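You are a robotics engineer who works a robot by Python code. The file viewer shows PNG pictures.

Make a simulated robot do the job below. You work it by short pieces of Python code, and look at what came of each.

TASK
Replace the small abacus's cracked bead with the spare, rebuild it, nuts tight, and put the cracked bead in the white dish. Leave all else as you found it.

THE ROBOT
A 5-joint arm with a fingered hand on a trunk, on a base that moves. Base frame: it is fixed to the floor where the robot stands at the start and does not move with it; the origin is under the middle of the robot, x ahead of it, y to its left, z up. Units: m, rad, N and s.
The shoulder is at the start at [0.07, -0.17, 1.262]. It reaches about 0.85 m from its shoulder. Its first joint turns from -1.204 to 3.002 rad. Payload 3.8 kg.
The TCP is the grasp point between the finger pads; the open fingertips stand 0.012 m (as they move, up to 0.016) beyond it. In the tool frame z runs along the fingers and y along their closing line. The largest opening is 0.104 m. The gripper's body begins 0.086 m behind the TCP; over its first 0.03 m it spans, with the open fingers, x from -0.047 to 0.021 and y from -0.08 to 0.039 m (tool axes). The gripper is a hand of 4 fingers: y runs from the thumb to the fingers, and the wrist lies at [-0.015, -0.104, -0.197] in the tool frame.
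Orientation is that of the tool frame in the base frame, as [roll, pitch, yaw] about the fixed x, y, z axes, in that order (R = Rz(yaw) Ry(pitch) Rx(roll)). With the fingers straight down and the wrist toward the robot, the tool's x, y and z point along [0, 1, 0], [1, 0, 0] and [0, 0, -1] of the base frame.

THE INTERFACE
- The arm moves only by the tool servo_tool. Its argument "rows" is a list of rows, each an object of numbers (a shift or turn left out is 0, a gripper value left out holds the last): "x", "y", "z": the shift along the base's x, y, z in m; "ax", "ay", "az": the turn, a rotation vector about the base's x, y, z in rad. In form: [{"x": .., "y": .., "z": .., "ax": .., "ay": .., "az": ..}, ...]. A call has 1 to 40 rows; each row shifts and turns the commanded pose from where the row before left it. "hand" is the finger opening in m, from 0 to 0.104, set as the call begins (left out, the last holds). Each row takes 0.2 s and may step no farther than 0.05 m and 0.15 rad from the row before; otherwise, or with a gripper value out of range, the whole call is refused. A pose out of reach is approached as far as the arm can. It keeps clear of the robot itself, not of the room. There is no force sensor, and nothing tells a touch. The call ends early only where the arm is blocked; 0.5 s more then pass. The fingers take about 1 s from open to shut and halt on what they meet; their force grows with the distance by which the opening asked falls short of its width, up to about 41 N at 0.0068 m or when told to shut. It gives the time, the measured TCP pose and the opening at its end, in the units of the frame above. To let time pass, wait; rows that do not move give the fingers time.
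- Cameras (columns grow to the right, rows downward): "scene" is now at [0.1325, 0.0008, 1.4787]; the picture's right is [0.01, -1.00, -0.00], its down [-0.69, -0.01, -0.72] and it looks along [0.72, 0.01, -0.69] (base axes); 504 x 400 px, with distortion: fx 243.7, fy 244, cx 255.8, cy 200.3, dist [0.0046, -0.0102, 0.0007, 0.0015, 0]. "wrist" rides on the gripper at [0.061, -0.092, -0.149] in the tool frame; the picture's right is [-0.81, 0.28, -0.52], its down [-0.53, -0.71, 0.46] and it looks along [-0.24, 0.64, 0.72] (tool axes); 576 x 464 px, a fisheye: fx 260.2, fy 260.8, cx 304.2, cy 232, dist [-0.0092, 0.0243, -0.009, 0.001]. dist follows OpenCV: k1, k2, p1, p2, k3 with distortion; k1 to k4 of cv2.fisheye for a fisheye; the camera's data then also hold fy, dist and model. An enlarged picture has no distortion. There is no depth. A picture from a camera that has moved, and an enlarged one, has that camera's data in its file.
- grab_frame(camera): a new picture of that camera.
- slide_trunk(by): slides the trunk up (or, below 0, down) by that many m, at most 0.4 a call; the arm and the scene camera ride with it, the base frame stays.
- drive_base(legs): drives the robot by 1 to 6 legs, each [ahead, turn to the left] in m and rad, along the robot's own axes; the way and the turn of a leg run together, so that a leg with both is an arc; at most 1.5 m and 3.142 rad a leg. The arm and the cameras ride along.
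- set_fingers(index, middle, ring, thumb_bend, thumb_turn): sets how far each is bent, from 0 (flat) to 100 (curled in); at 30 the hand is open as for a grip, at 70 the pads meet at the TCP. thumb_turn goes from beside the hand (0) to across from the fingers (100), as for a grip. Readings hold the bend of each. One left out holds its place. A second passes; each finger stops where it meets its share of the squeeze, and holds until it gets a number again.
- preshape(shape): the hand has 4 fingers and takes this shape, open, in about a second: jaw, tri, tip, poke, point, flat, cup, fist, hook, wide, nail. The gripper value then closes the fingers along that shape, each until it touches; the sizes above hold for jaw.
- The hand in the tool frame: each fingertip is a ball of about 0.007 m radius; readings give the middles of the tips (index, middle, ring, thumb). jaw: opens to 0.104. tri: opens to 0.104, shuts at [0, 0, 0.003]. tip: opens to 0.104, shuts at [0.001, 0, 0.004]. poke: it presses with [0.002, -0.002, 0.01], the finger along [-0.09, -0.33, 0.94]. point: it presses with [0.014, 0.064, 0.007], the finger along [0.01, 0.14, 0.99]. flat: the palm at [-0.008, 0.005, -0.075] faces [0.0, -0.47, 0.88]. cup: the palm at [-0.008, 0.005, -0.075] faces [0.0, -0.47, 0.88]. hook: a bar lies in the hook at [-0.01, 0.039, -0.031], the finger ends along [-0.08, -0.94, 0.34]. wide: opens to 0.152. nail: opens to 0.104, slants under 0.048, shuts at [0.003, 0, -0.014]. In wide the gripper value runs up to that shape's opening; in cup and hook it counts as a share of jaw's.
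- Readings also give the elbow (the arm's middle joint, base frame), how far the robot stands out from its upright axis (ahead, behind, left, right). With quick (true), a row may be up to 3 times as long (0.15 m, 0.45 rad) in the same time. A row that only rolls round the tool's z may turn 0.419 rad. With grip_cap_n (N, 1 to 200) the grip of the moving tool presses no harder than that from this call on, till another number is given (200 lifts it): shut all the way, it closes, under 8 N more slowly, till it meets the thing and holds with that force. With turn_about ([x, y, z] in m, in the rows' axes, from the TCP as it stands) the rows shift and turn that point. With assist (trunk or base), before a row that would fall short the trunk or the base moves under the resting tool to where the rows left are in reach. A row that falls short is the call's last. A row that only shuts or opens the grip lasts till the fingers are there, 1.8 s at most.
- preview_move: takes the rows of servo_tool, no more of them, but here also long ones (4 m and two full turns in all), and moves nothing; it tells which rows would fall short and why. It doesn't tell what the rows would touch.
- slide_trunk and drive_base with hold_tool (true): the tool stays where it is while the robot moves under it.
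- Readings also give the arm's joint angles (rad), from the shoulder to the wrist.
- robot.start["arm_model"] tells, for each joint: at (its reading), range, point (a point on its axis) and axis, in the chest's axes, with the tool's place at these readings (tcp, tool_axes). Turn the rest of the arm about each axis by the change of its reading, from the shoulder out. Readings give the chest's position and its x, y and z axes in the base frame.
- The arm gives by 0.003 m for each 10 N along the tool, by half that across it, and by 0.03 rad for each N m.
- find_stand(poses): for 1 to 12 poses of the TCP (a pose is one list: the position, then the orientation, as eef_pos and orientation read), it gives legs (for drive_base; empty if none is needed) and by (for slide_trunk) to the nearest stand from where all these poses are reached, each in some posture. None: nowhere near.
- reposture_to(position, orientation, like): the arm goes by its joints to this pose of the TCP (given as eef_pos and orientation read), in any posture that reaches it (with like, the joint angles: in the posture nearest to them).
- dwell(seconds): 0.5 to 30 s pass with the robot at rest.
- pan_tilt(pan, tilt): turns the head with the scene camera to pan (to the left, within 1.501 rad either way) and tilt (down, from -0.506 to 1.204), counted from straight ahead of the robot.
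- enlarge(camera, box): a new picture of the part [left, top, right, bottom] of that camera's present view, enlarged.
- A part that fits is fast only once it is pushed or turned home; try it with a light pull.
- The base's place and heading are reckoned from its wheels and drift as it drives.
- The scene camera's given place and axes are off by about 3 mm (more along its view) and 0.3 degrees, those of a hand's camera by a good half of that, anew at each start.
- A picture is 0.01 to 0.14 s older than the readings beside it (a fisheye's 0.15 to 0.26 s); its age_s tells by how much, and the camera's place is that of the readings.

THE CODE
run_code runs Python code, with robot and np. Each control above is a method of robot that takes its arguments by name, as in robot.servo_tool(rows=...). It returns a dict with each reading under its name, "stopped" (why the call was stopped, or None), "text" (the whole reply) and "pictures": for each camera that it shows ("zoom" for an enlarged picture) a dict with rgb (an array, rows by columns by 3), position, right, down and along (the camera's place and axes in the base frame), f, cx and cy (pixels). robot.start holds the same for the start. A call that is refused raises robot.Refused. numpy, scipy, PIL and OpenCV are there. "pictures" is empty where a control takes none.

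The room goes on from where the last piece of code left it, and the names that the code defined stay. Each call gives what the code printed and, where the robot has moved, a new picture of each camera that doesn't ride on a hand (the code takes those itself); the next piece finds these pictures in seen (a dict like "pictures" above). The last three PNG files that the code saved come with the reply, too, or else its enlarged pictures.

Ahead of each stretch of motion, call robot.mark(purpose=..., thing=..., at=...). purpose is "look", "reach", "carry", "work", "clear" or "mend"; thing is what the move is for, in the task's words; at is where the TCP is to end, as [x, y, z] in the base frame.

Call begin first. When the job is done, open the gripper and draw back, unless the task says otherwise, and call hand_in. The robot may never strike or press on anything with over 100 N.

Request:
begin()

```text
The code runs in /workdir/runs/start0.
time: 0.0
eef_pos: [0.4709, -0.3889, 0.9034]
orientation: [3.141, 0.0, 1.57]
opening: 0.1037
shape: jaw
bend: [30.0, 30.0, 30.0, 30.0, 97.0]
fingertips: [[0.0057, 0.0579, 0.003], [-0.0099, 0.059, 0.003], [-0.0285, 0.0591, -0.0001], [0.0004, -0.0586, 0.0016]]
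joint angles: [-0.925, 2.11, 0.0, 1.911, 0.0, -0.34, 2.11]
elbow: [0.224, -0.4619, 1.3448]
trunk travel left (down, up): [-0.714, 0.226]
robot x, y, heading: [0.0028, -0.0006, -0.002]
stands out: [0.547, 0.272, 0.309, 0.536]
chest position: [-0.0002, 0.0002, 1.2602]
chest axes: [[1.0, 0.0, 0.0], [0.0, 1.0, 0.0003], [0.0, -0.0003, 1.0]]
head pan, tilt: [0.014, 0.761]
at 0 s; pictures: scene
```

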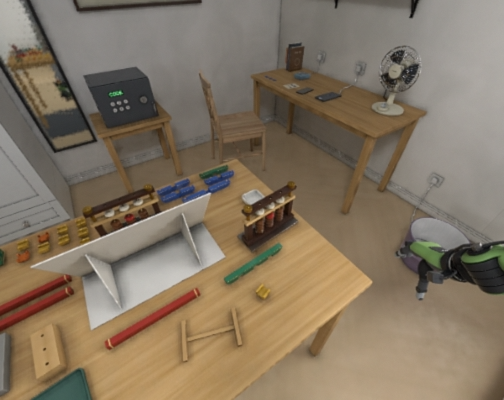

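```python
import numpy as np, json
from PIL import Image
print(robot.start.keys())
print(robot.start['arm_model'])
for k,v in robot.start['pictures'].items():
    print(k,{a:(b if a!='rgb' else b.shape) for a,b in v.items()})
r=robot.enlarge(camera='scene',box=[220,165,320,265])
print(r['text'])
z=r['pictures']['zoom']
print({a:(b if a!='rgb' else b.shape) for a,b in z.items()})
r=robot.enlarge(camera='scene',box=[160,230,320,370])
r=robot.enlarge(camera='scene',box=[0,150,250,350])
```

```text
dict_keys(['stopped', 'text', 'time', 'eef_pos', 'orientation', 'opening', 'shape', 'bend', 'fingertips', 'joint angles', 'elbow', 'trunk travel left (down, up)', 'robot x, y, heading', 'stands out', 'chest position', 'chest axes', 'head pan, tilt', 'pictures', 'arm_model'])
{'at': [-0.92468, 2.10993, 0.0, 1.91096, 0.0, -0.33982, 2.10993], 'range': [[-1.15192, 2.96706], [-0.40143, 2.56563], [0.0, 0.0], [0.03491, 2.51327], [0.0, 0.0], [-2.00713, 2.00713], [-3.00197, 3.00197]], 'point': [[0.0699, -0.1001, 0.0001], [0.0699, -0.1693, 0.0001], [0.1117, -0.2567, 0.0316], [0.227, -0.4606, 0.0815], [0.2835, -0.4586, 0.0046], [0.3665, -0.4035, -0.1604], [0.3996, -0.4035, -0.2043]], 'axis': [[0.0, -1.0, 0.0003], [-0.6021, 0.0002, 0.7984], [0.0, 0.0, 0.0], [0.6852, 0.5135, 0.5166], [0.0, 0.0, 0.0], [0.6852, 0.5135, 0.5166], [0.602, 0.0001, -0.7985]], 'slides': [False, False, False, False, False, False, False], 'tcp': [0.471, -0.3885, -0.3576], 'tool_axes': [[-0.0002, 1.0, 0.0], [1.0, 0.0002, 0.0002], [0.0002, 0.0, -1.0]]}
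scene {'position': array([1.3250e-01, 8.0000e-04, 1.4787e+00]), 'right': array([ 1.390e-02, -9.999e-01, -3.000e-04]), 'down': array([-0.6901, -0.0094, -0.7236]), 'along': array([ 0.7236,  0.0103, -0.6902]), 'f': 243.7, 'cx': 255.8, 'cy': 200.3, 'fy': 244.0, 'dist': array([ 0.0046, -0.0102,  0.0007,  0.0015,  0.    ]), 'model': 'radial', 'age_s': 0.044, 'rgb': (400, 504, 3)}
wrist {'position': array([ 0.3774, -0.328 ,  1.0538]), 'right': array([ 0.2764, -0.8116,  0.5147]), 'down': array([-0.7138, -0.532 , -0.4555]), 'along': array([ 0.6435, -0.2416, -0.7263]), 'f': 260.2, 'cx': 304.2, 'cy': 232.0, 'fy': 260.8, 'dist': array([-0.0092,  0.0243, -0.009 ,  0.001 ]), 'model': 'fisheye', 'age_s': 0.193, 'rgb': (464, 576, 3)}
3.96 times; it has an f, cx and cy of its own
{'position': array([1.3250e-01, 8.0000e-04, 1.4787e+00]), 'right': array([ 1.390e-02, -9.999e-01, -3.000e-04]), 'down': array([-0.6901, -0.0094, -0.7236]), 'along': array([ 0.7236,  0.0103, -0.6902]), 'f': 965.8, 'cx': 195.8, 'cy': 139.6, 'age_s': 0.044, 'rgb': (396, 504, 3)}
at 0 s; pictures: 002_zoom.png, 003_zoom.png, 004_zoom.png
```

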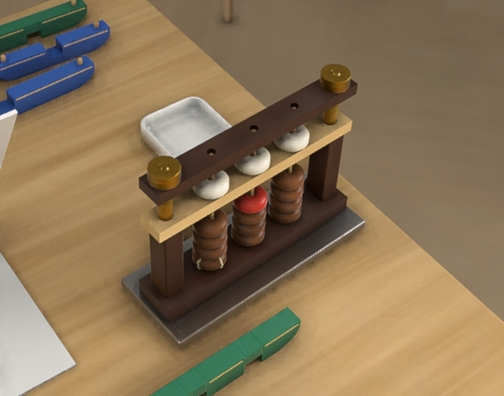

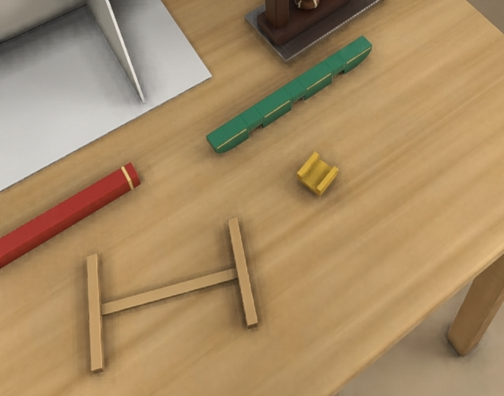

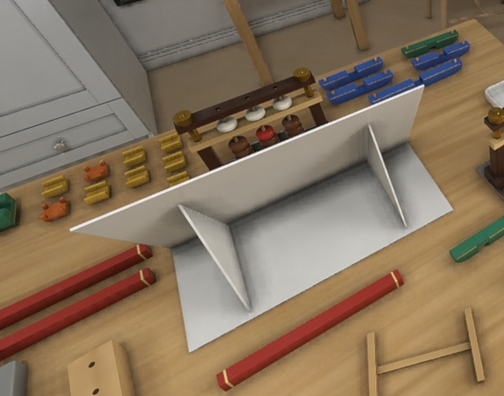

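```python
r=robot.enlarge(camera='scene',box=[235,175,305,255])
r=robot.enlarge(camera='scene',box=[75,175,175,255])
r=robot.enlarge(camera='scene',box=[0,270,130,400])
```

```text
at 0 s; pictures: 005_zoom.png, 006_zoom.png, 007_zoom.png
```

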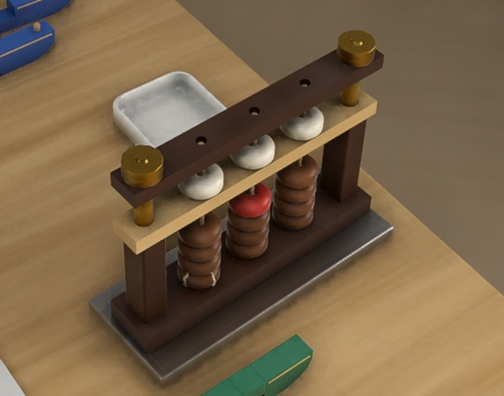

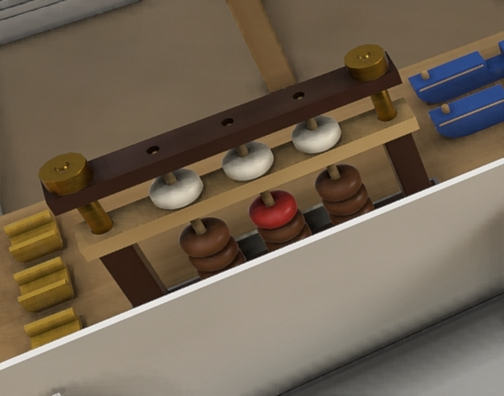

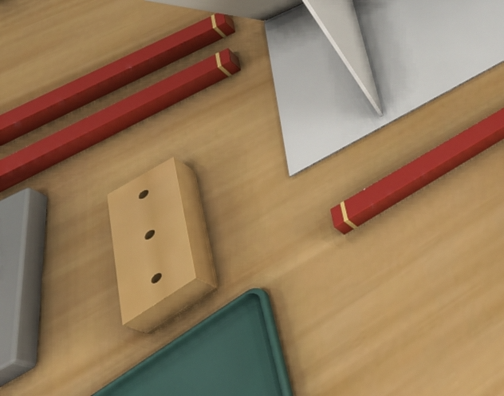

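```python
r=robot.grab_frame(camera='wrist')
Image.fromarray(r['pictures']['wrist']['rgb']).resize((1152,928),Image.LANCZOS).save('w.png')
r=robot.grab_frame(camera='scene')
Image.fromarray(r['pictures']['scene']['rgb']).resize((1512,1200),Image.LANCZOS).save('s.png')
```

```text
at 0 s; pictures: w.png, s.png
```

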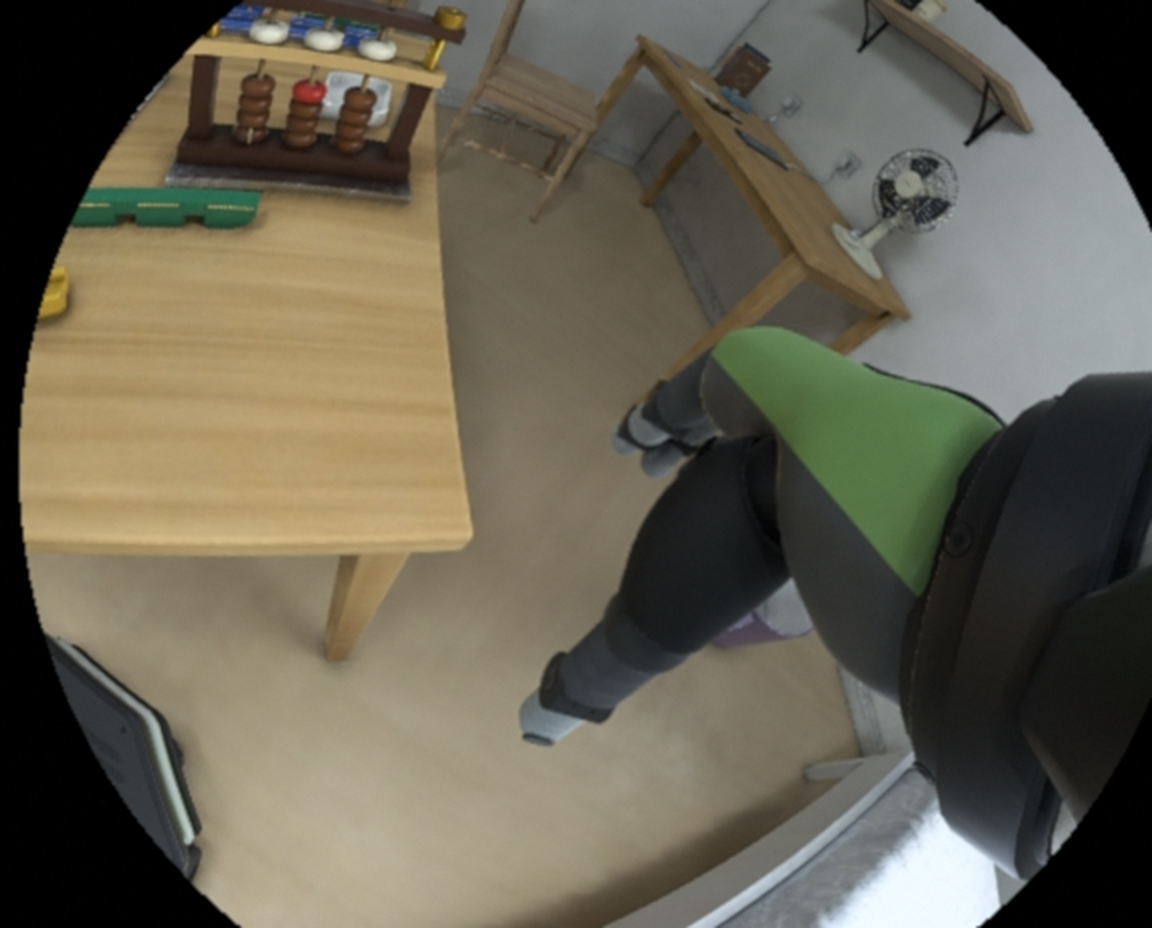

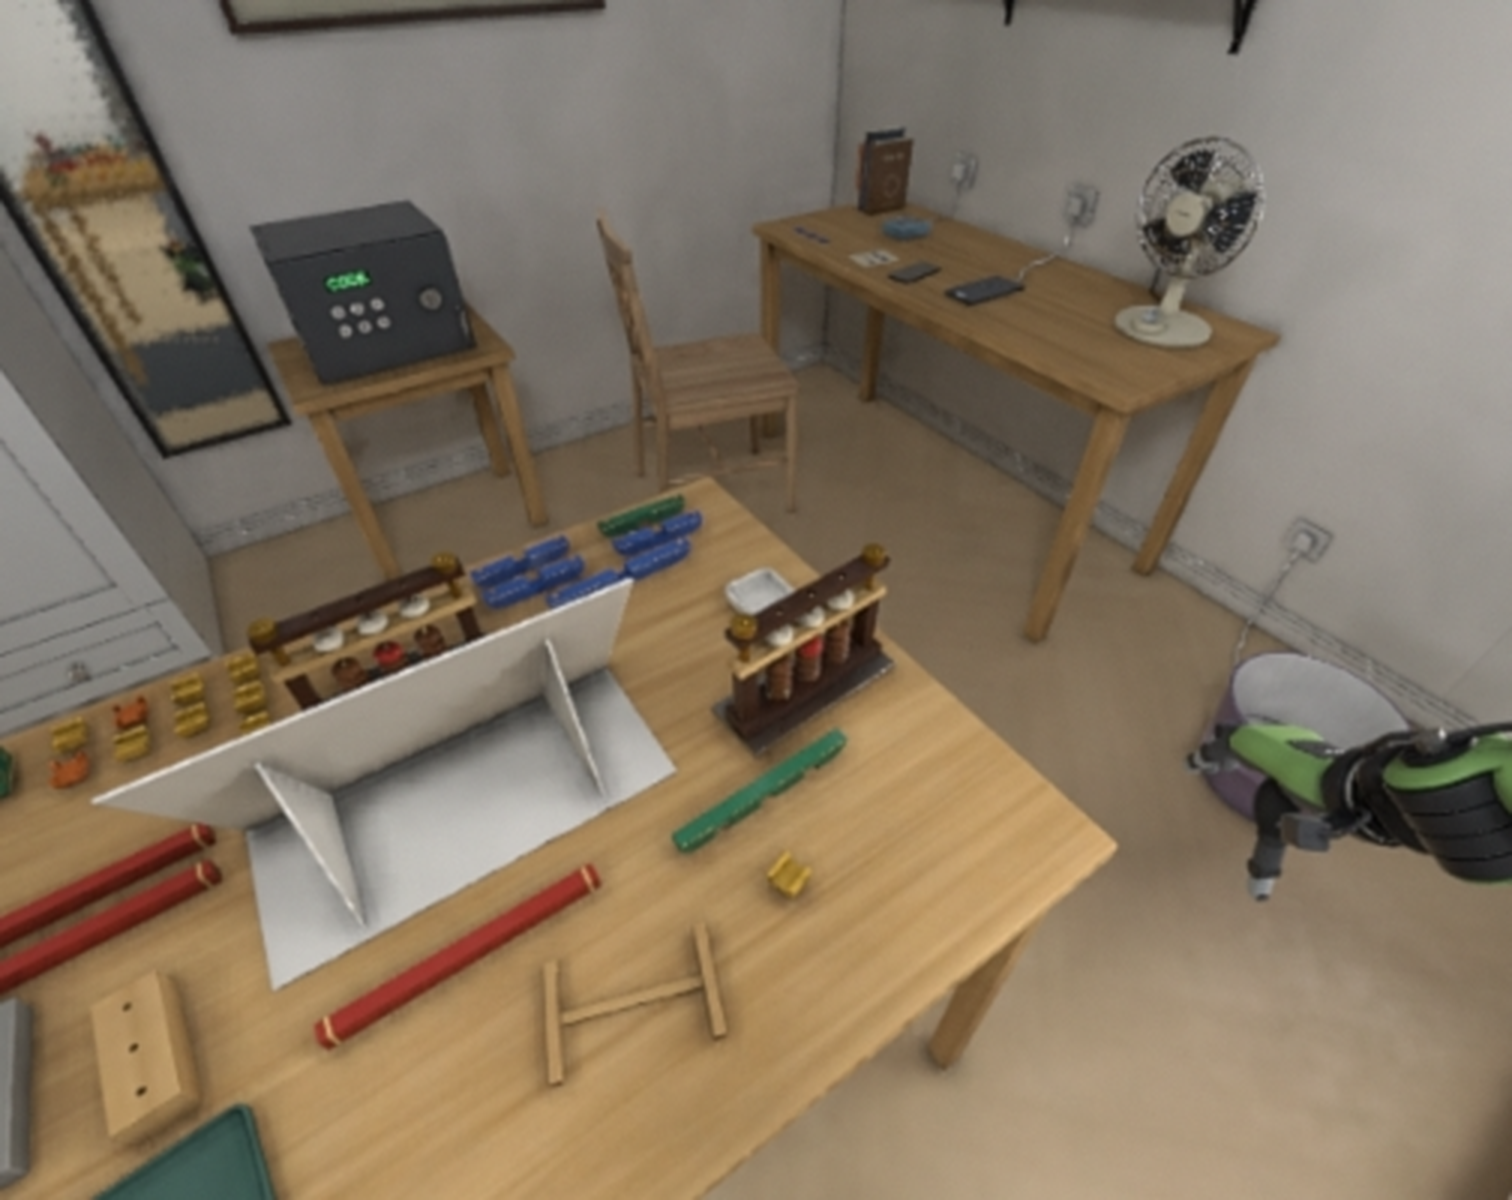

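```python
robot.mark(purpose='look',thing='spare bead',at=[0.4709,-0.3889,0.9034])
r=robot.pan_tilt(pan=0.85,tilt=0.85)
print(r['text'])
S1=r['pictures']['scene']
Image.fromarray(S1['rgb']).resize((1512,1200),Image.LANCZOS).save('s.png')
```

```text
time: 1.6
eef_pos: [0.4708, -0.3889, 0.9034]
orientation: [3.141, 0.0, 1.57]
opening: 0.1037
shape: jaw
bend: [30.0, 30.0, 30.0, 30.0, 97.0]
fingertips: [[0.0057, 0.0579, 0.003], [-0.0099, 0.059, 0.003], [-0.0285, 0.0591, -0.0001], [0.0004, -0.0586, 0.0016]]
joint angles: [-0.925, 2.11, 0.0, 1.911, 0.0, -0.34, 2.11]
elbow: [0.224, -0.4619, 1.3448]
trunk travel left (down, up): [-0.714, 0.226]
robot x, y, heading: [0.0028, -0.0006, -0.002]
stands out: [0.547, 0.272, 0.309, 0.536]
chest position: [-0.0003, 0.0002, 1.2602]
chest axes: [[1.0, 0.0, 0.0], [0.0, 1.0, 0.0003], [0.0, -0.0003, 1.0]]
head pan, tilt: [0.852, 0.85]
Traceback (most recent call last):
  File "code4", line 5, in <module>
    S1=r['pictures']['scene']
       ~~~~~~~~~~~~~^^^^^^^^^
KeyError: 'scene'
at 2 s; pictures: scene
```

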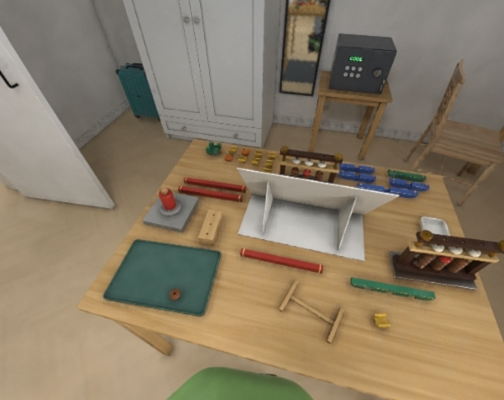

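```python
S1=seen['scene']
print({a:(b if a!='rgb' else b.shape) for a,b in S1.items()})
r=robot.enlarge(camera='scene',box=[90,225,230,325]); Z1=r['pictures']['zoom']
r=robot.enlarge(camera='scene',box=[140,165,260,255]); Z2=r['pictures']['zoom']
r=robot.enlarge(camera='scene',box=[384,205,504,300]); Z3=r['pictures']['zoom']
```

```text
{'position': array([0.1016, 0.0584, 1.4716]), 'right': array([ 7.522e-01, -6.589e-01, -2.000e-04]), 'down': array([-0.4951, -0.565 , -0.66  ]), 'along': array([ 0.4348,  0.4966, -0.7513]), 'f': 243.7, 'cx': 255.8, 'cy': 200.3, 'fy': 244.0, 'dist': array([ 0.0046, -0.0102,  0.0007,  0.0015,  0.    ]), 'model': 'radial', 'age_s': 0.037, 'rgb': (400, 504, 3)}
at 2 s; pictures: 012_zoom.png, 013_zoom.png, 014_zoom.png
```

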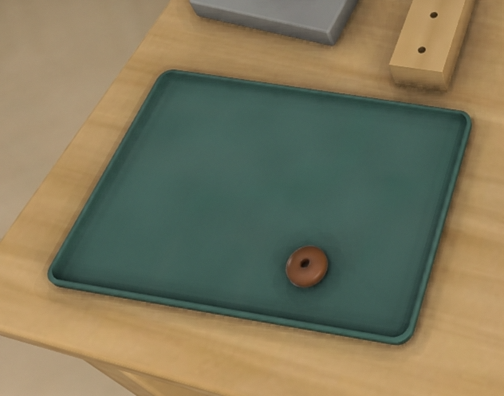

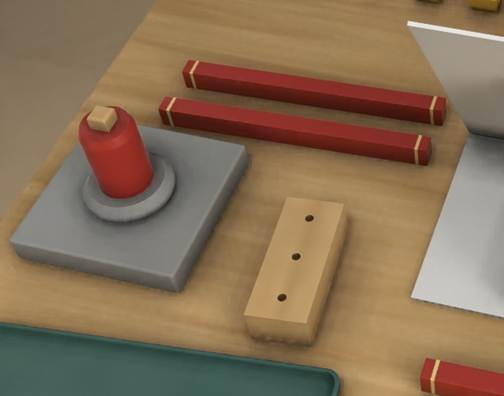

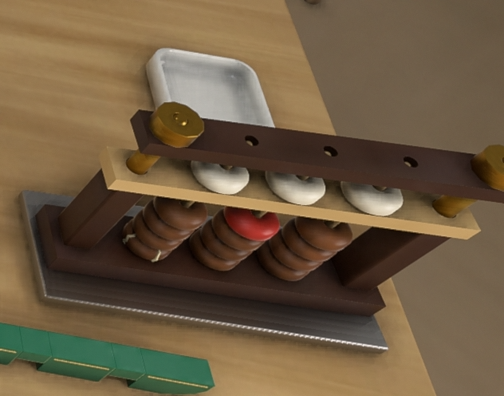

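```python
import cv2, pickle, os
from scipy.spatial.transform import Rotation as Rot
from scipy.optimize import least_squares
r=robot.enlarge(camera='wrist',box=[70,0,240,120]); ZW0=r['pictures']['zoom']
print({a:(b if a!='rgb' else b.shape) for a,b in ZW0.items()})
def save(p,name,s=2):
    im=Image.fromarray(p['rgb']); im.resize((int(im.width*s),int(im.height*s)),Image.LANCZOS).save(name)
save(ZW0,'a.png')
save(Z3,'b.png')
print(os.listdir('.'))
```

```text
{'position': array([ 0.3773, -0.328 ,  1.0539]), 'right': array([ 0.2763, -0.8116,  0.5147]), 'down': array([-0.7138, -0.532 , -0.4555]), 'along': array([ 0.6435, -0.2416, -0.7263]), 'f': 307.2, 'cx': 658.6, 'cy': 658.6, 'age_s': 0.187, 'rgb': (576, 576, 3)}
['now.json', '.link', '.new', 'a.png', '.mark', 's.png', 'w.png', '.shown', 'printed.txt', 'pics', 'b.png']
at 2 s; pictures: a.png, b.png
```

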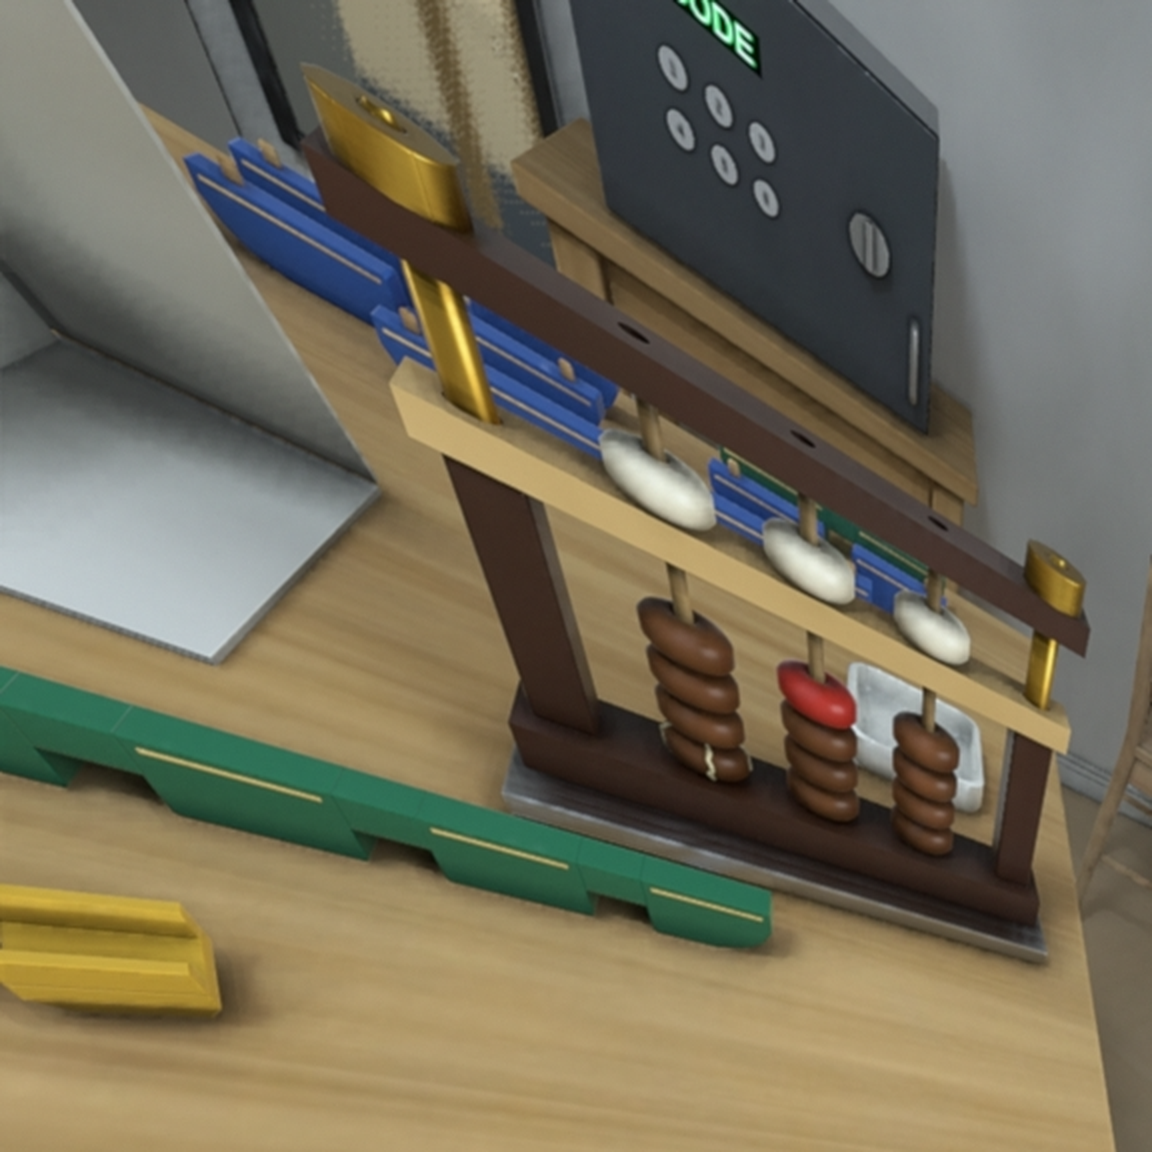

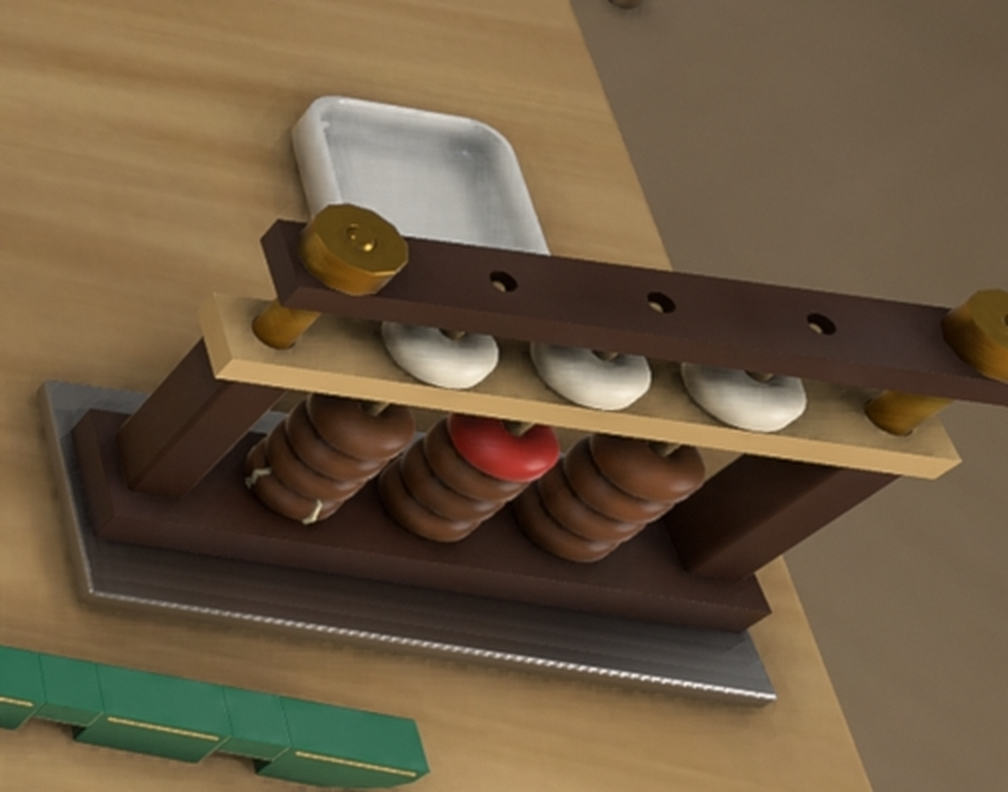

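```python
print(os.listdir('pics'))
im=Image.open('pics/005_zoom.png'); print(im.info)
im.resize((1512,1188),Image.LANCZOS).save('a.png')
```

```text
['001_scene.png', '007_zoom.json', '012_zoom.json', '004_zoom.png', '013_zoom.json', '009_scene.png', '000_scene.png', '003_zoom.json', '005_zoom.png', '011_scene.png', '009_scene.json', '015_zoom.json', '011_scene.json', '002_zoom.json', '000_wrist.json', '000_scene.json', '012_zoom.png', '007_zoom.png', '014_zoom.json', '008_wrist.png', '014_zoom.png', '000_wrist.png', '008_wrist.json', '006_zoom.json', '006_zoom.png', '004_zoom.json', '013_zoom.png', '003_zoom.png', '002_zoom.png', '005_zoom.json', '015_zoom.png', '001_scene.json']
{}
at 2 s; pictures: a.png
```

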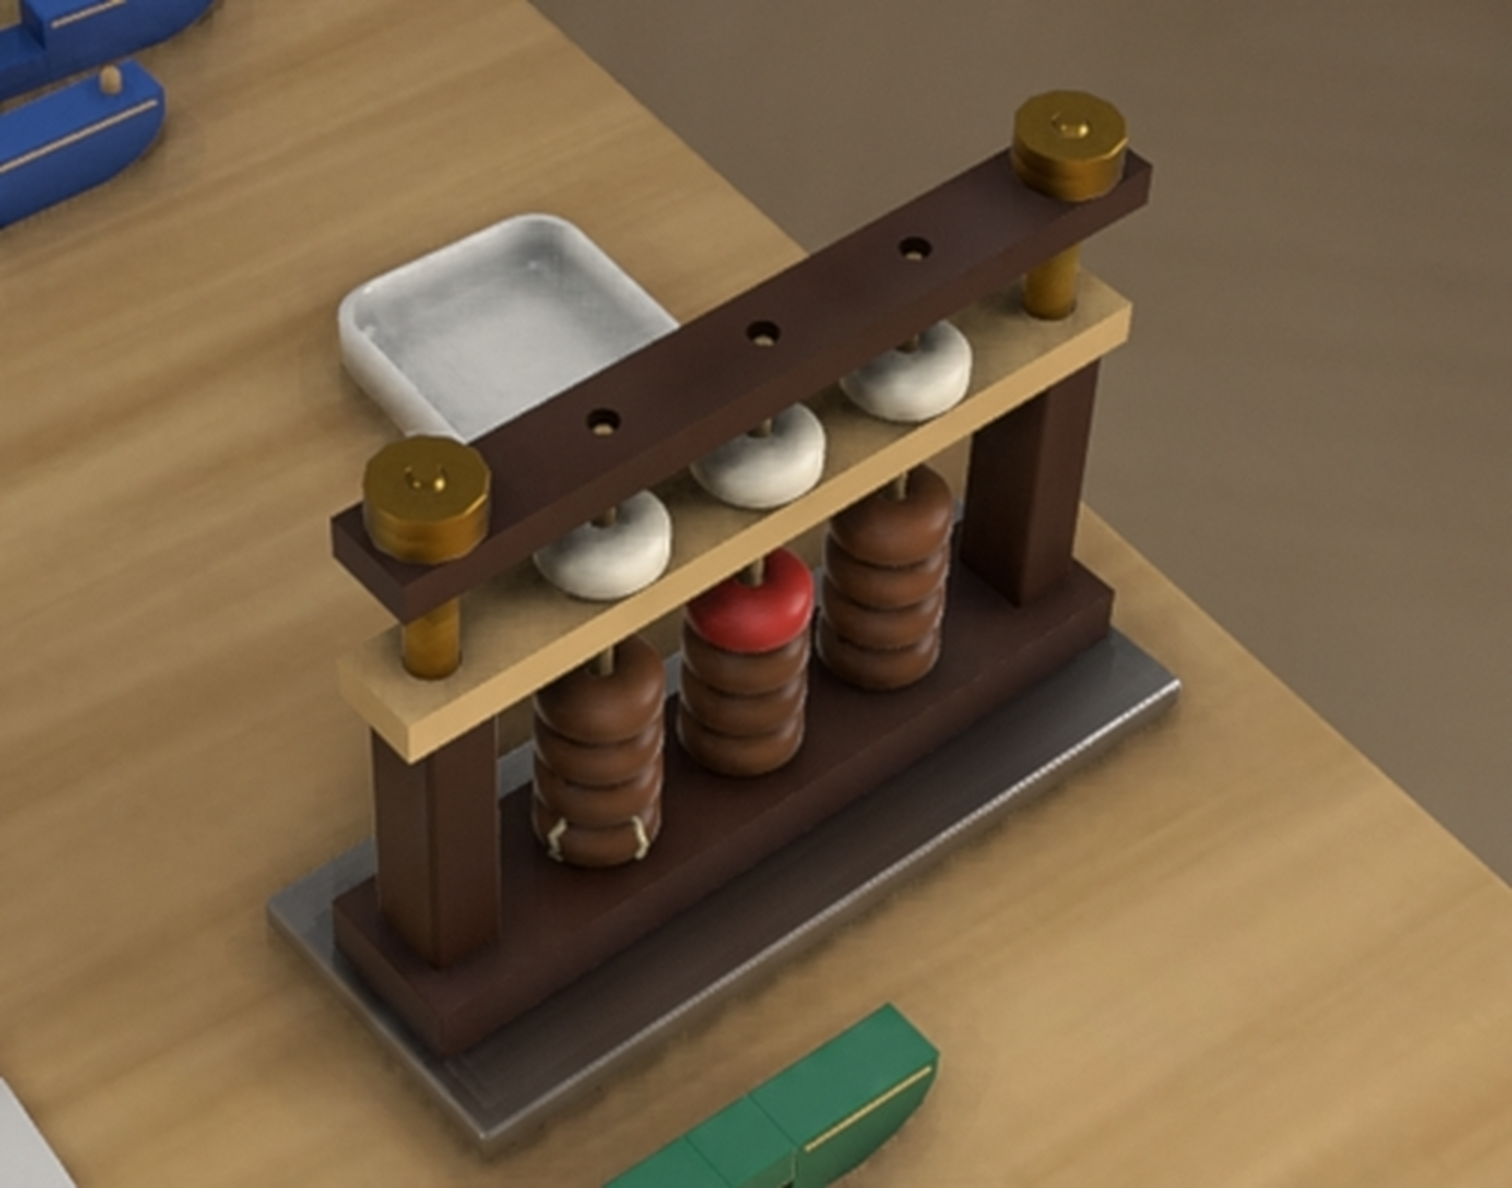

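```python
print(open('pics/005_zoom.json').read())
def loadpic(n):
    d=json.load(open(f'pics/{n}.json'))
    d={k:(np.array(v) if isinstance(v,list) else v) for k,v in d.items()}
    d['rgb']=np.array(Image.open(f'pics/{n}.png').convert('RGB'))
    return d
def camR(c):
    R=np.array([c['right'],c['down'],c['along']],float)
    u,s,vt=np.linalg.svd(R); return u@vt
def ray(c,u,v,s=1):
    u=(u+0.5)/s-0.5; v=(v+0.5)/s-0.5
    fx=c['f']; fy=c.get('fy',fx)
    K=np.array([[fx,0,c['cx']],[0,fy,c['cy']],[0,0,1.]])
    m=c.get('model')
    if m=='fisheye':
        x,y=(u-c['cx'])/fx,(v-c['cy'])/fy; td=np.hypot(x,y); t=td; k=c['dist']
        for _ in range(20): t=td/(1+k[0]*t**2+k[1]*t**4+k[2]*t**6+k[3]*t**8)
        d=np.array([x/td*np.sin(t),y/td*np.sin(t),np.cos(t)])
    elif m=='radial':
        p=cv2.undistortPoints(np.array([[[u,v]]],float),K,np.array(c['dist'],float))[0,0]; d=np.array([p[0],p[1],1])
    else: d=np.array([(u-c['cx'])/fx,(v-c['cy'])/fy,1])
    d=camR(c).T@d; return np.array(c['position'],float),d/np.linalg.norm(d)
def proj(c,P,s=1):
    P=np.atleast_2d(P); X=(P-c['position'])@camR(c).T
    fx=c['f']; fy=c.get('fy',fx); m=c.get('model')
    if m=='fisheye':
        r=np.hypot(X[:,0],X[:,1]); t=np.arctan2(r,X[:,2]); k=c['dist']
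        td=t*(1+k[0]*t**2+k[1]*t**4+k[2]*t**6+k[3]*t**8)
        x,y=X[:,0]/r*td,X[:,1]/r*td
    else:
        x,y=X[:,0]/X[:,2],X[:,1]/X[:,2]
        if m=='radial':
            k1,k2,p1,p2,k3=c['dist']; r2=x*x+y*y; g=1+k1*r2+k2*r2**2+k3*r2**3
            x,y=x*g+2*p1*x*y+p2*(r2+2*x*x), y*g+p1*(r2+2*y*y)+2*p2*x*y
    return (np.c_[fx*x+c['cx'],fy*y+c['cy']]+0.5)*s-0.5
def tri(rays):
    A=np.zeros((3,3)); b=np.zeros(3)
    for o,d in rays:
        M=np.eye(3)-np.outer(d,d); A+=M; b+=M@o
    p=np.linalg.solve(A,b)
    return p,[float(np.linalg.norm(np.cross(p-o,d))) for o,d in rays]
def onz(c,u,v,z,s=1):
    o,d=ray(c,u,v,s); return o+d*(z-o[2])/d[2]
np.set_printoptions(precision=4,suppress=True,linewidth=160)
Z0=loadpic('005_zoom')
pts={'nutL':[(426,479),(381,113),(361,237)],
'nutR':[(1069,125),(1060,563),None],
'h1':[(603,421),(633,332),(503,281)],
'h2':[(763,332),(803,438),(661,302)],
'h3':[(914,248),(938,521),(821,324)],
'topFL':[(405,588),(303,146),(279,275) if 0 else None],
'topFR':[(1152,166),(1088,630),None],
'midFL':[(411,728),(390,383),(232,357)],
'midFLb':[(411,763),(409,435),(217,378)],
'midFR':[(1131,305),(1069,727),(961,460)],
'plateFL':[(487,1137),(503,793),(92,594)],
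'plateFR':[(1180,684),(1046,953),(775,697)],
'baseFR':[(1114,592),(1038,897),(771,611)],
}
for k,(a,b,c) in pts.items():
    rs=[ray(Z0,*a,3),ray(ZW0,*b,2)]+([ray(Z3,*c,2)] if c else [])
    p,e=tri(rs); print(k,p,np.round(np.array(e)*1000,1))
```

```text
{"position": [0.1325, 0.0008, 1.4787], "right": [0.0139, -0.9999, -0.0003], "down": [-0.6901, -0.0094, -0.7236], "along": [0.7236, 0.0103, -0.6902], "f": 1207.4, "cx": 181.8, "cy": 125.1, "age_s": 0.044}
nutL [0.663  0.0322 0.9443] [1.6 0.9 0.9]
nutR [ 0.7806 -0.1113  0.9433] [0.8 0.8]
h1 [ 0.6924 -0.0047  0.9324] [1.4 0.5 1. ]
h2 [ 0.7209 -0.04    0.9326] [1.4 0.4 1.1]
h3 [ 0.7489 -0.0752  0.9331] [1.5 0.4 1.1]
topFL [0.644  0.037  0.9312] [0.9 0.9]
topFR [ 0.7789 -0.1311  0.9314] [0.2 0.2]
midFL [0.6429 0.0362 0.8889] [1.5 0.9 0.8]
midFLb [0.6424 0.0358 0.8776] [1.9 1.  1.2]
midFR [ 0.7766 -0.1317  0.8911] [1.4 0.2 1.3]
plateFL [0.615  0.0197 0.7781] [2.  1.6 1.4]
plateFR [ 0.7544 -0.1545  0.7802] [1.9 0.8 1.1]
baseFR [ 0.7668 -0.1365  0.8015] [2.1 1.3 0.9]
at 2 s; pictures: none, as the robot has not moved
```

```python
S0=loadpic('009_scene')
ZT=0.772
C0=np.array([0.7213,-0.0398]); th=np.arctan2(-0.1435,0.1176)
U=np.array([np.cos(th),np.sin(th),0]); N=np.array([-np.sin(th),np.cos(th),0])
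def topview(c,z,ur,nr,res=0.001):
    us=np.arange(ur[0],ur[1],res); ns=np.arange(nr[1],nr[0],-res)
    uu,nn=np.meshgrid(us,ns)
    P=np.array([C0[0],C0[1],z])+uu.reshape(-1,1)*U+nn.reshape(-1,1)*N
    px=proj(c,P).astype(np.float32)
    im=cv2.remap(c['rgb'],px[:,0].reshape(uu.shape),px[:,1].reshape(uu.shape),cv2.INTER_CUBIC)
    for x in np.arange(np.ceil(ur[0]*10)/10,ur[1],0.1):
        i=int((x-ur[0])/res); cv2.line(im,(i,0),(i,im.shape[0]),(255,255,255),1); cv2.putText(im,f'{x:.1f}',(i+2,12),0,0.45,(255,255,0),1)
    for y in np.arange(np.ceil(nr[0]*10)/10,nr[1],0.1):
        j=int((nr[1]-y)/res); cv2.line(im,(0,j),(im.shape[1],j),(255,255,255),1); cv2.putText(im,f'{y:.1f}',(2,j-2),0,0.45,(255,255,0),1)
    return im
Image.fromarray(topview(S1,ZT,(-1.15,0.25),(-0.55,0.55))).save('a.png')
Image.fromarray(topview(S0,ZT,(-1.15,0.25),(-0.55,0.55))).save('b.png')
def toT(P): 
    P=np.array(P,float); d=P[:2]-C0; return np.array([d@U[:2],d@N[:2]]+list(P[2:]))
print('robot',toT([0,0]))
print('spare',toT(onz(Z1,306,264,0.787)))
# table corner
print(tri([ray(S0,1116,846,3),ray(robot.start['pictures']['wrist'],471,536,2)]))
```

```text
robot [-0.488  -0.5327]
spare [-0.7344 -0.2036  0.787 ]
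(array([ 0.5196, -0.3576,  0.7645]), [0.002588850343588426, 0.002588850343588467])
at 2 s; pictures: a.png, b.png
```

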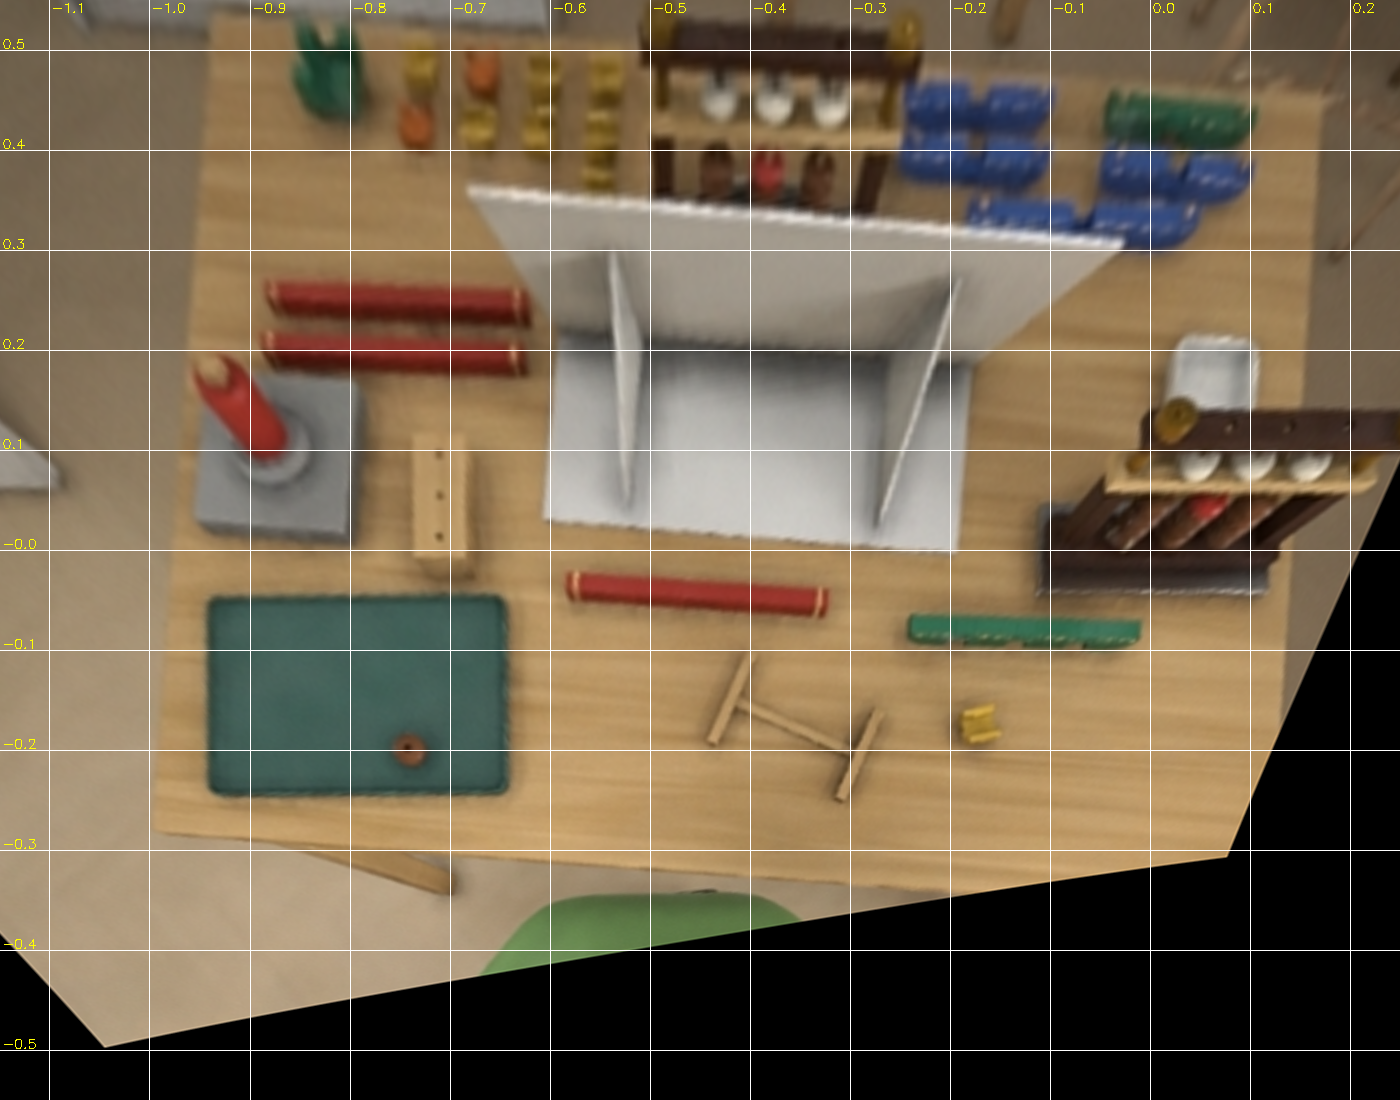

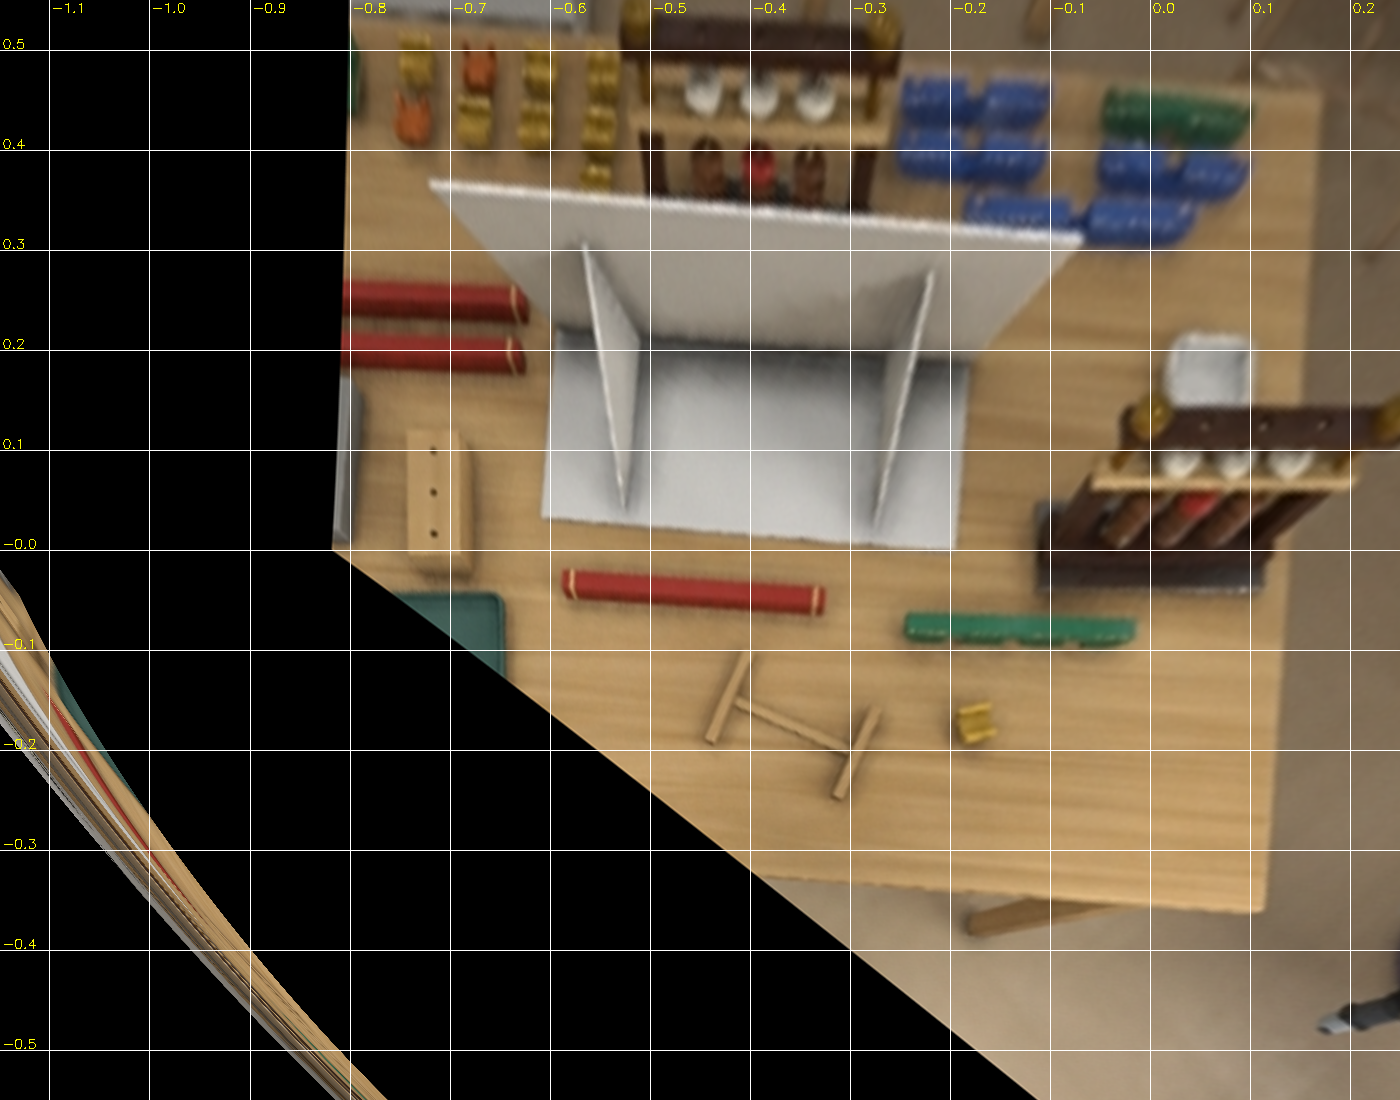

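```python
AM=robot.start['arm_model']
AT=np.array(AM['at']); PT=np.array(AM['point']); AX=np.array(AM['axis']); RG=np.array(AM['range'])
J=[0,1,3,5,6]
for j in J: AX[j]/=np.linalg.norm(AX[j])
TCP0=np.array(AM['tcp']); TR0=np.array(AM['tool_axes']).T
u,s,vt=np.linalg.svd(TR0); TR0=u@vt
def rodr(a,t):
    K=np.array([[0,-a[2],a[1]],[a[2],0,-a[0]],[-a[1],a[0],0]]); return np.eye(3)+np.sin(t)*K+(1-np.cos(t))*K@K
def fk(q5,full=False):
    R=np.eye(3); t=np.zeros(3); pts=[]; axs=[]
    for j,q in zip(J,q5):
        pts.append(R@PT[j]+t); axs.append(R@AX[j])
        Rj=rodr(AX[j],q-AT[j]); tj=PT[j]-Rj@PT[j]
        t=R@tj+t; R=R@Rj
    if full: return R@TCP0+t,R@TR0,np.array(pts),np.array(axs)
    return R@TCP0+t,R@TR0
print(fk(AT[J]))
def pv(rows,**k):
    try:
        r=robot.preview_move(rows=rows,**k); print(r['text']); return r
    except robot.Refused as e: print('REF',e)
r=pv([{'x':0.1}]); print(r.keys())
pv([{'y':0.1}]);pv([{'z':0.1}]);pv([{'az':0.5}]);pv([{'az':-0.5}]);pv([{'x':0.19,'y':0.42,'z':0.1}])
r=robot.find_stand(poses=[[0.663,0.032,0.94,3.141,0,1.57],[0.78,-0.111,0.94,3.141,0,1.57]]); print(r['text'])
```

```text
(array([ 0.471 , -0.3885, -0.3576]), array([[-0.0002,  1.    ,  0.0002],
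       [ 1.    ,  0.0002,  0.    ],
       [-0.    ,  0.0002, -1.    ]]))
would fall short: row 1 (row 1: the arm can't take that pose from this posture; short by 0.097 m and 0.0 rad; no clear posture reaches the last pose from here; it does with the base 0.1 m ahead and 0.0 to the left; with assist the robot looks for a place from which the rows are in reach)
fingertips at the last pose, as now bent (base frame): [[0.629, -0.383, 0.901], [0.63, -0.4, 0.9], [0.63, -0.417, 0.904], [0.512, -0.389, 0.902]]
dict_keys(['stopped', 'text', 'would fall short', 'fingertips at the last pose, as now bent (base frame)', 'pictures'])
would fall short: row 1 (row 1: the arm can't take that pose from this posture; short by 0.09 m and 0.0 rad; no clear posture reaches the last pose from here; with assist the robot looks for a place from which the rows are in reach)
fingertips at the last pose, as now bent (base frame): [[0.529, -0.283, 0.901], [0.53, -0.3, 0.9], [0.53, -0.317, 0.904], [0.412, -0.289, 0.902]]
would fall short: row 1 (row 1: the arm can't take that pose from this posture; short by 0.1 m and 0.0 rad; the last pose is in reach with the trunk moved by 0.1 m; with assist the robot looks for a place from which the rows are in reach)
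fingertips at the last pose, as now bent (base frame): [[0.529, -0.383, 1.001], [0.53, -0.4, 1.0], [0.53, -0.417, 1.004], [0.412, -0.389, 1.002]]
would fall short: row 1 (row 1: the arm can't take that pose from this posture; short by 0.002 m and 0.436 rad; no clear posture reaches the last pose from here; with assist the robot looks for a place from which the rows are in reach)
fingertips at the last pose, as now bent (base frame): [[0.519, -0.356, 0.901], [0.528, -0.37, 0.9], [0.536, -0.385, 0.904], [0.419, -0.417, 0.902]]
would fall short: row 1 (row 1: the arm can't take that pose from this posture; short by 0.002 m and 0.436 rad; no clear posture reaches the last pose from here; it does with the base -0.2 m ahead and 0.0 to the left and the trunk moved by -0.3; it does with the tool turned by [0.227, -0.122, 0.0] rad about the base axes; with assist the robot looks for a place from which the rows are in reach)
fingertips at the last pose, as now bent (base frame): [[0.525, -0.411, 0.901], [0.518, -0.427, 0.9], [0.509, -0.442, 0.904], [0.419, -0.36, 0.902]]
would fall short: row 1 (row 1: the arm can't take that pose from this posture; short by 0.46 m and 0.0 rad; no clear posture reaches the last pose from here; with assist the robot looks for a place from which the rows are in reach)
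fingertips at the last pose, as now bent (base frame): [[0.719, 0.037, 1.001], [0.72, 0.02, 1.0], [0.72, 0.003, 1.004], [0.602, 0.031, 1.002]]
legs: None
by: None
at 2 s; pictures: scene
```

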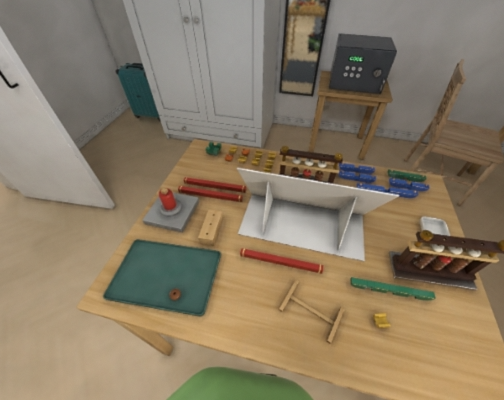

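```python
SH=PT[1].copy(); WR=PT[5].copy(); EL=PT[3].copy()
Wt=TR0.T@(WR-TCP0); A7t=TR0.T@AX[6]
print(Wt,A7t)
p,R,pts,axs=fk(np.zeros(5),True); print(p,R,pts,axs,sep='\n')
LO=RG[J,0]; HI=RG[J,1]
# vectorised FK
def rodv(a,t):
    K=np.array([[0,-a[2],a[1]],[a[2],0,-a[0]],[-a[1],a[0],0]])
    return np.eye(3)+np.sin(t)[:,None,None]*K+(1-np.cos(t))[:,None,None]*(K@K)
def fkv(Q):
    n=len(Q); R=np.tile(np.eye(3),(n,1,1)); t=np.zeros((n,3)); pts=[];axs=[]
    for i,j in enumerate(J):
        pts.append(R@PT[j]+t); axs.append(R@AX[j])
        Rj=rodv(AX[j],Q[:,i]-AT[j]); tj=PT[j]-Rj@PT[j]
        t=np.einsum('nij,nj->ni',R,tj)+t; R=R@Rj
    return R@TCP0+t,R@TR0,np.stack(pts,1),np.stack(axs,1)
def jacv(p,pts,axs):
    Jv=np.cross(axs,p[:,None,:]-pts); return np.concatenate([Jv,axs],2).transpose(0,2,1)
def ikv(P,Rt,Q0,off=np.zeros(3),w=(1,1,1),wp=30,it=30):
    # position of tool point off (nearly) exact, orientation weighted in tool axes
    Q=Q0.copy(); w=np.array(w,float)
    for _ in range(it):
        p,R,pts,axs=fkv(Q); p=p+R@off
        Jm=jacv(p,pts,axs)
        er=Rot.from_matrix(R.transpose(0,2,1)@Rt).as_rotvec()
        Jm=np.concatenate([Jm[:,:3]*wp,w[None,:,None]*(R.transpose(0,2,1)@Jm[:,3:])],1)
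        e=np.concatenate([(P-p)*wp,er*w],1)
        H=Jm.transpose(0,2,1)@Jm+1e-4*np.eye(5)
        dq=np.linalg.solve(H,np.einsum('nji,nj->ni',Jm,e)[...,None])[...,0]
        m=np.abs(dq).max(1,keepdims=True); dq*=np.minimum(1,0.3/np.maximum(m,1e-9))
        Q=np.clip(Q+dq,LO+0.03,HI-0.03)
    p,R,_,_=fkv(Q); p=p+R@off
    er=Rot.from_matrix(Rt.transpose(0,2,1)@R).as_rotvec()
    return Q,np.linalg.norm(P-p,axis=1),er
def Rdown(psi,beta=0,gam=0):
    # psi: heading of tool y (thumb->fingers); beta: turn about tool y; gam: turn about tool x
    R0=np.array([[0,1,0],[1,0,0],[0,0,-1.]])
    return rodr(np.array([0,0,1.]),psi)@R0@rodr(np.array([1,0,0.]),gam)@rodr(np.array([0,1,0.]),beta)
# sample z-down manifold
rng=np.random.default_rng(0)
Q=rng.uniform(LO,HI,(1500000,5))
p,R,pts,axs=fkv(Q)
m=R[:,2,2]<-np.cos(0.12)
print(m.sum())
import matplotlib; matplotlib.use('Agg'); import matplotlib.pyplot as plt
psi=np.arctan2(R[m,1,1],R[m,0,1])
fig,ax=plt.subplots(2,3,figsize=(16,10))
for a,(z0,z1) in zip(ax.ravel(),[(-0.8,-0.6),(-0.6,-0.5),(-0.5,-0.4),(-0.4,-0.3),(-0.3,-0.2),(-0.2,0.1)]):
    k=(p[m,2]>z0)&(p[m,2]<z1)
    a.quiver(p[m][k,0],p[m][k,1],np.cos(psi[k]),np.sin(psi[k]),Q[m][k,1],cmap='jet',clim=(-0.4,2.6),scale=30); a.set_title(f'{z0}..{z1}'); a.set_aspect('equal'); a.grid(); a.set_xlim(-0.3,0.9); a.set_ylim(-0.9,0.3)
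plt.tight_layout(); plt.savefig('a.png')
```

```text
[-0.015  -0.1045 -0.1972] [-0.      0.6018  0.7986]
[ 0.0347 -0.1546 -0.8433]
[[-0.0001  0.7986 -0.6018]
 [ 1.     -0.0001 -0.0003]
 [-0.0002 -0.6018 -0.7986]]
[[ 0.0699 -0.1001  0.0001]
 [ 0.0699 -0.1693  0.0001]
 [ 0.0996 -0.1695 -0.3394]
 [ 0.07   -0.1695 -0.6229]
 [ 0.07   -0.1695 -0.6779]]
[[ 0.     -1.      0.0003]
 [-1.     -0.     -0.    ]
 [ 0.     -1.      0.0002]
 [ 0.     -1.      0.0002]
 [ 0.     -0.0003 -1.    ]]
4565
Traceback (most recent call last):
  File "code11", line 46, in <module>
    import matplotlib; matplotlib.use('Agg'); import matplotlib.pyplot as plt
    ^^^^^^^^^^^^^^^^^
ModuleNotFoundError: No module named 'matplotlib'
at 2 s; pictures: none, as the robot has not moved
```

```python
psi=np.arctan2(R[m,1,1],R[m,0,1]); pm=p[m]; Qm=Q[m]
tiles=[]
for (z0,z1) in [(-0.8,-0.6),(-0.6,-0.5),(-0.5,-0.4),(-0.4,-0.3),(-0.3,-0.2),(-0.2,0.1)]:
    im=np.full((520,520,3),255,np.uint8)
    f=lambda x,y:(int((0.3-y)*430),int((0.9-x)*430))
    for g in np.arange(-1,1,0.1):
        cv2.line(im,f(g,-1),f(g,1),(220,220,220) if abs(g)>0.01 else (0,0,0),1); cv2.line(im,f(-1,g),f(1,g),(220,220,220) if abs(g)>0.01 else (0,0,0),1)
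    k=np.where((pm[:,2]>z0)&(pm[:,2]<z1))[0]
    for i in k:
        col=cv2.applyColorMap(np.uint8([[np.clip((Qm[i,1]+0.4)/3*255,0,255)]]),cv2.COLORMAP_JET)[0,0][::-1].tolist()
        cv2.arrowedLine(im,f(*pm[i,:2]),f(pm[i,0]+0.035*np.cos(psi[i]),pm[i,1]+0.035*np.sin(psi[i])),col,1,cv2.LINE_AA,tipLength=0.3)
    cv2.putText(im,f'{z0}..{z1}',(5,15),0,0.6,(0,0,0),1); tiles.append(im)
Image.fromarray(np.vstack([np.hstack(tiles[:3]),np.hstack(tiles[3:])])).save('a.png')
```

```text
at 2 s; pictures: a.png
```

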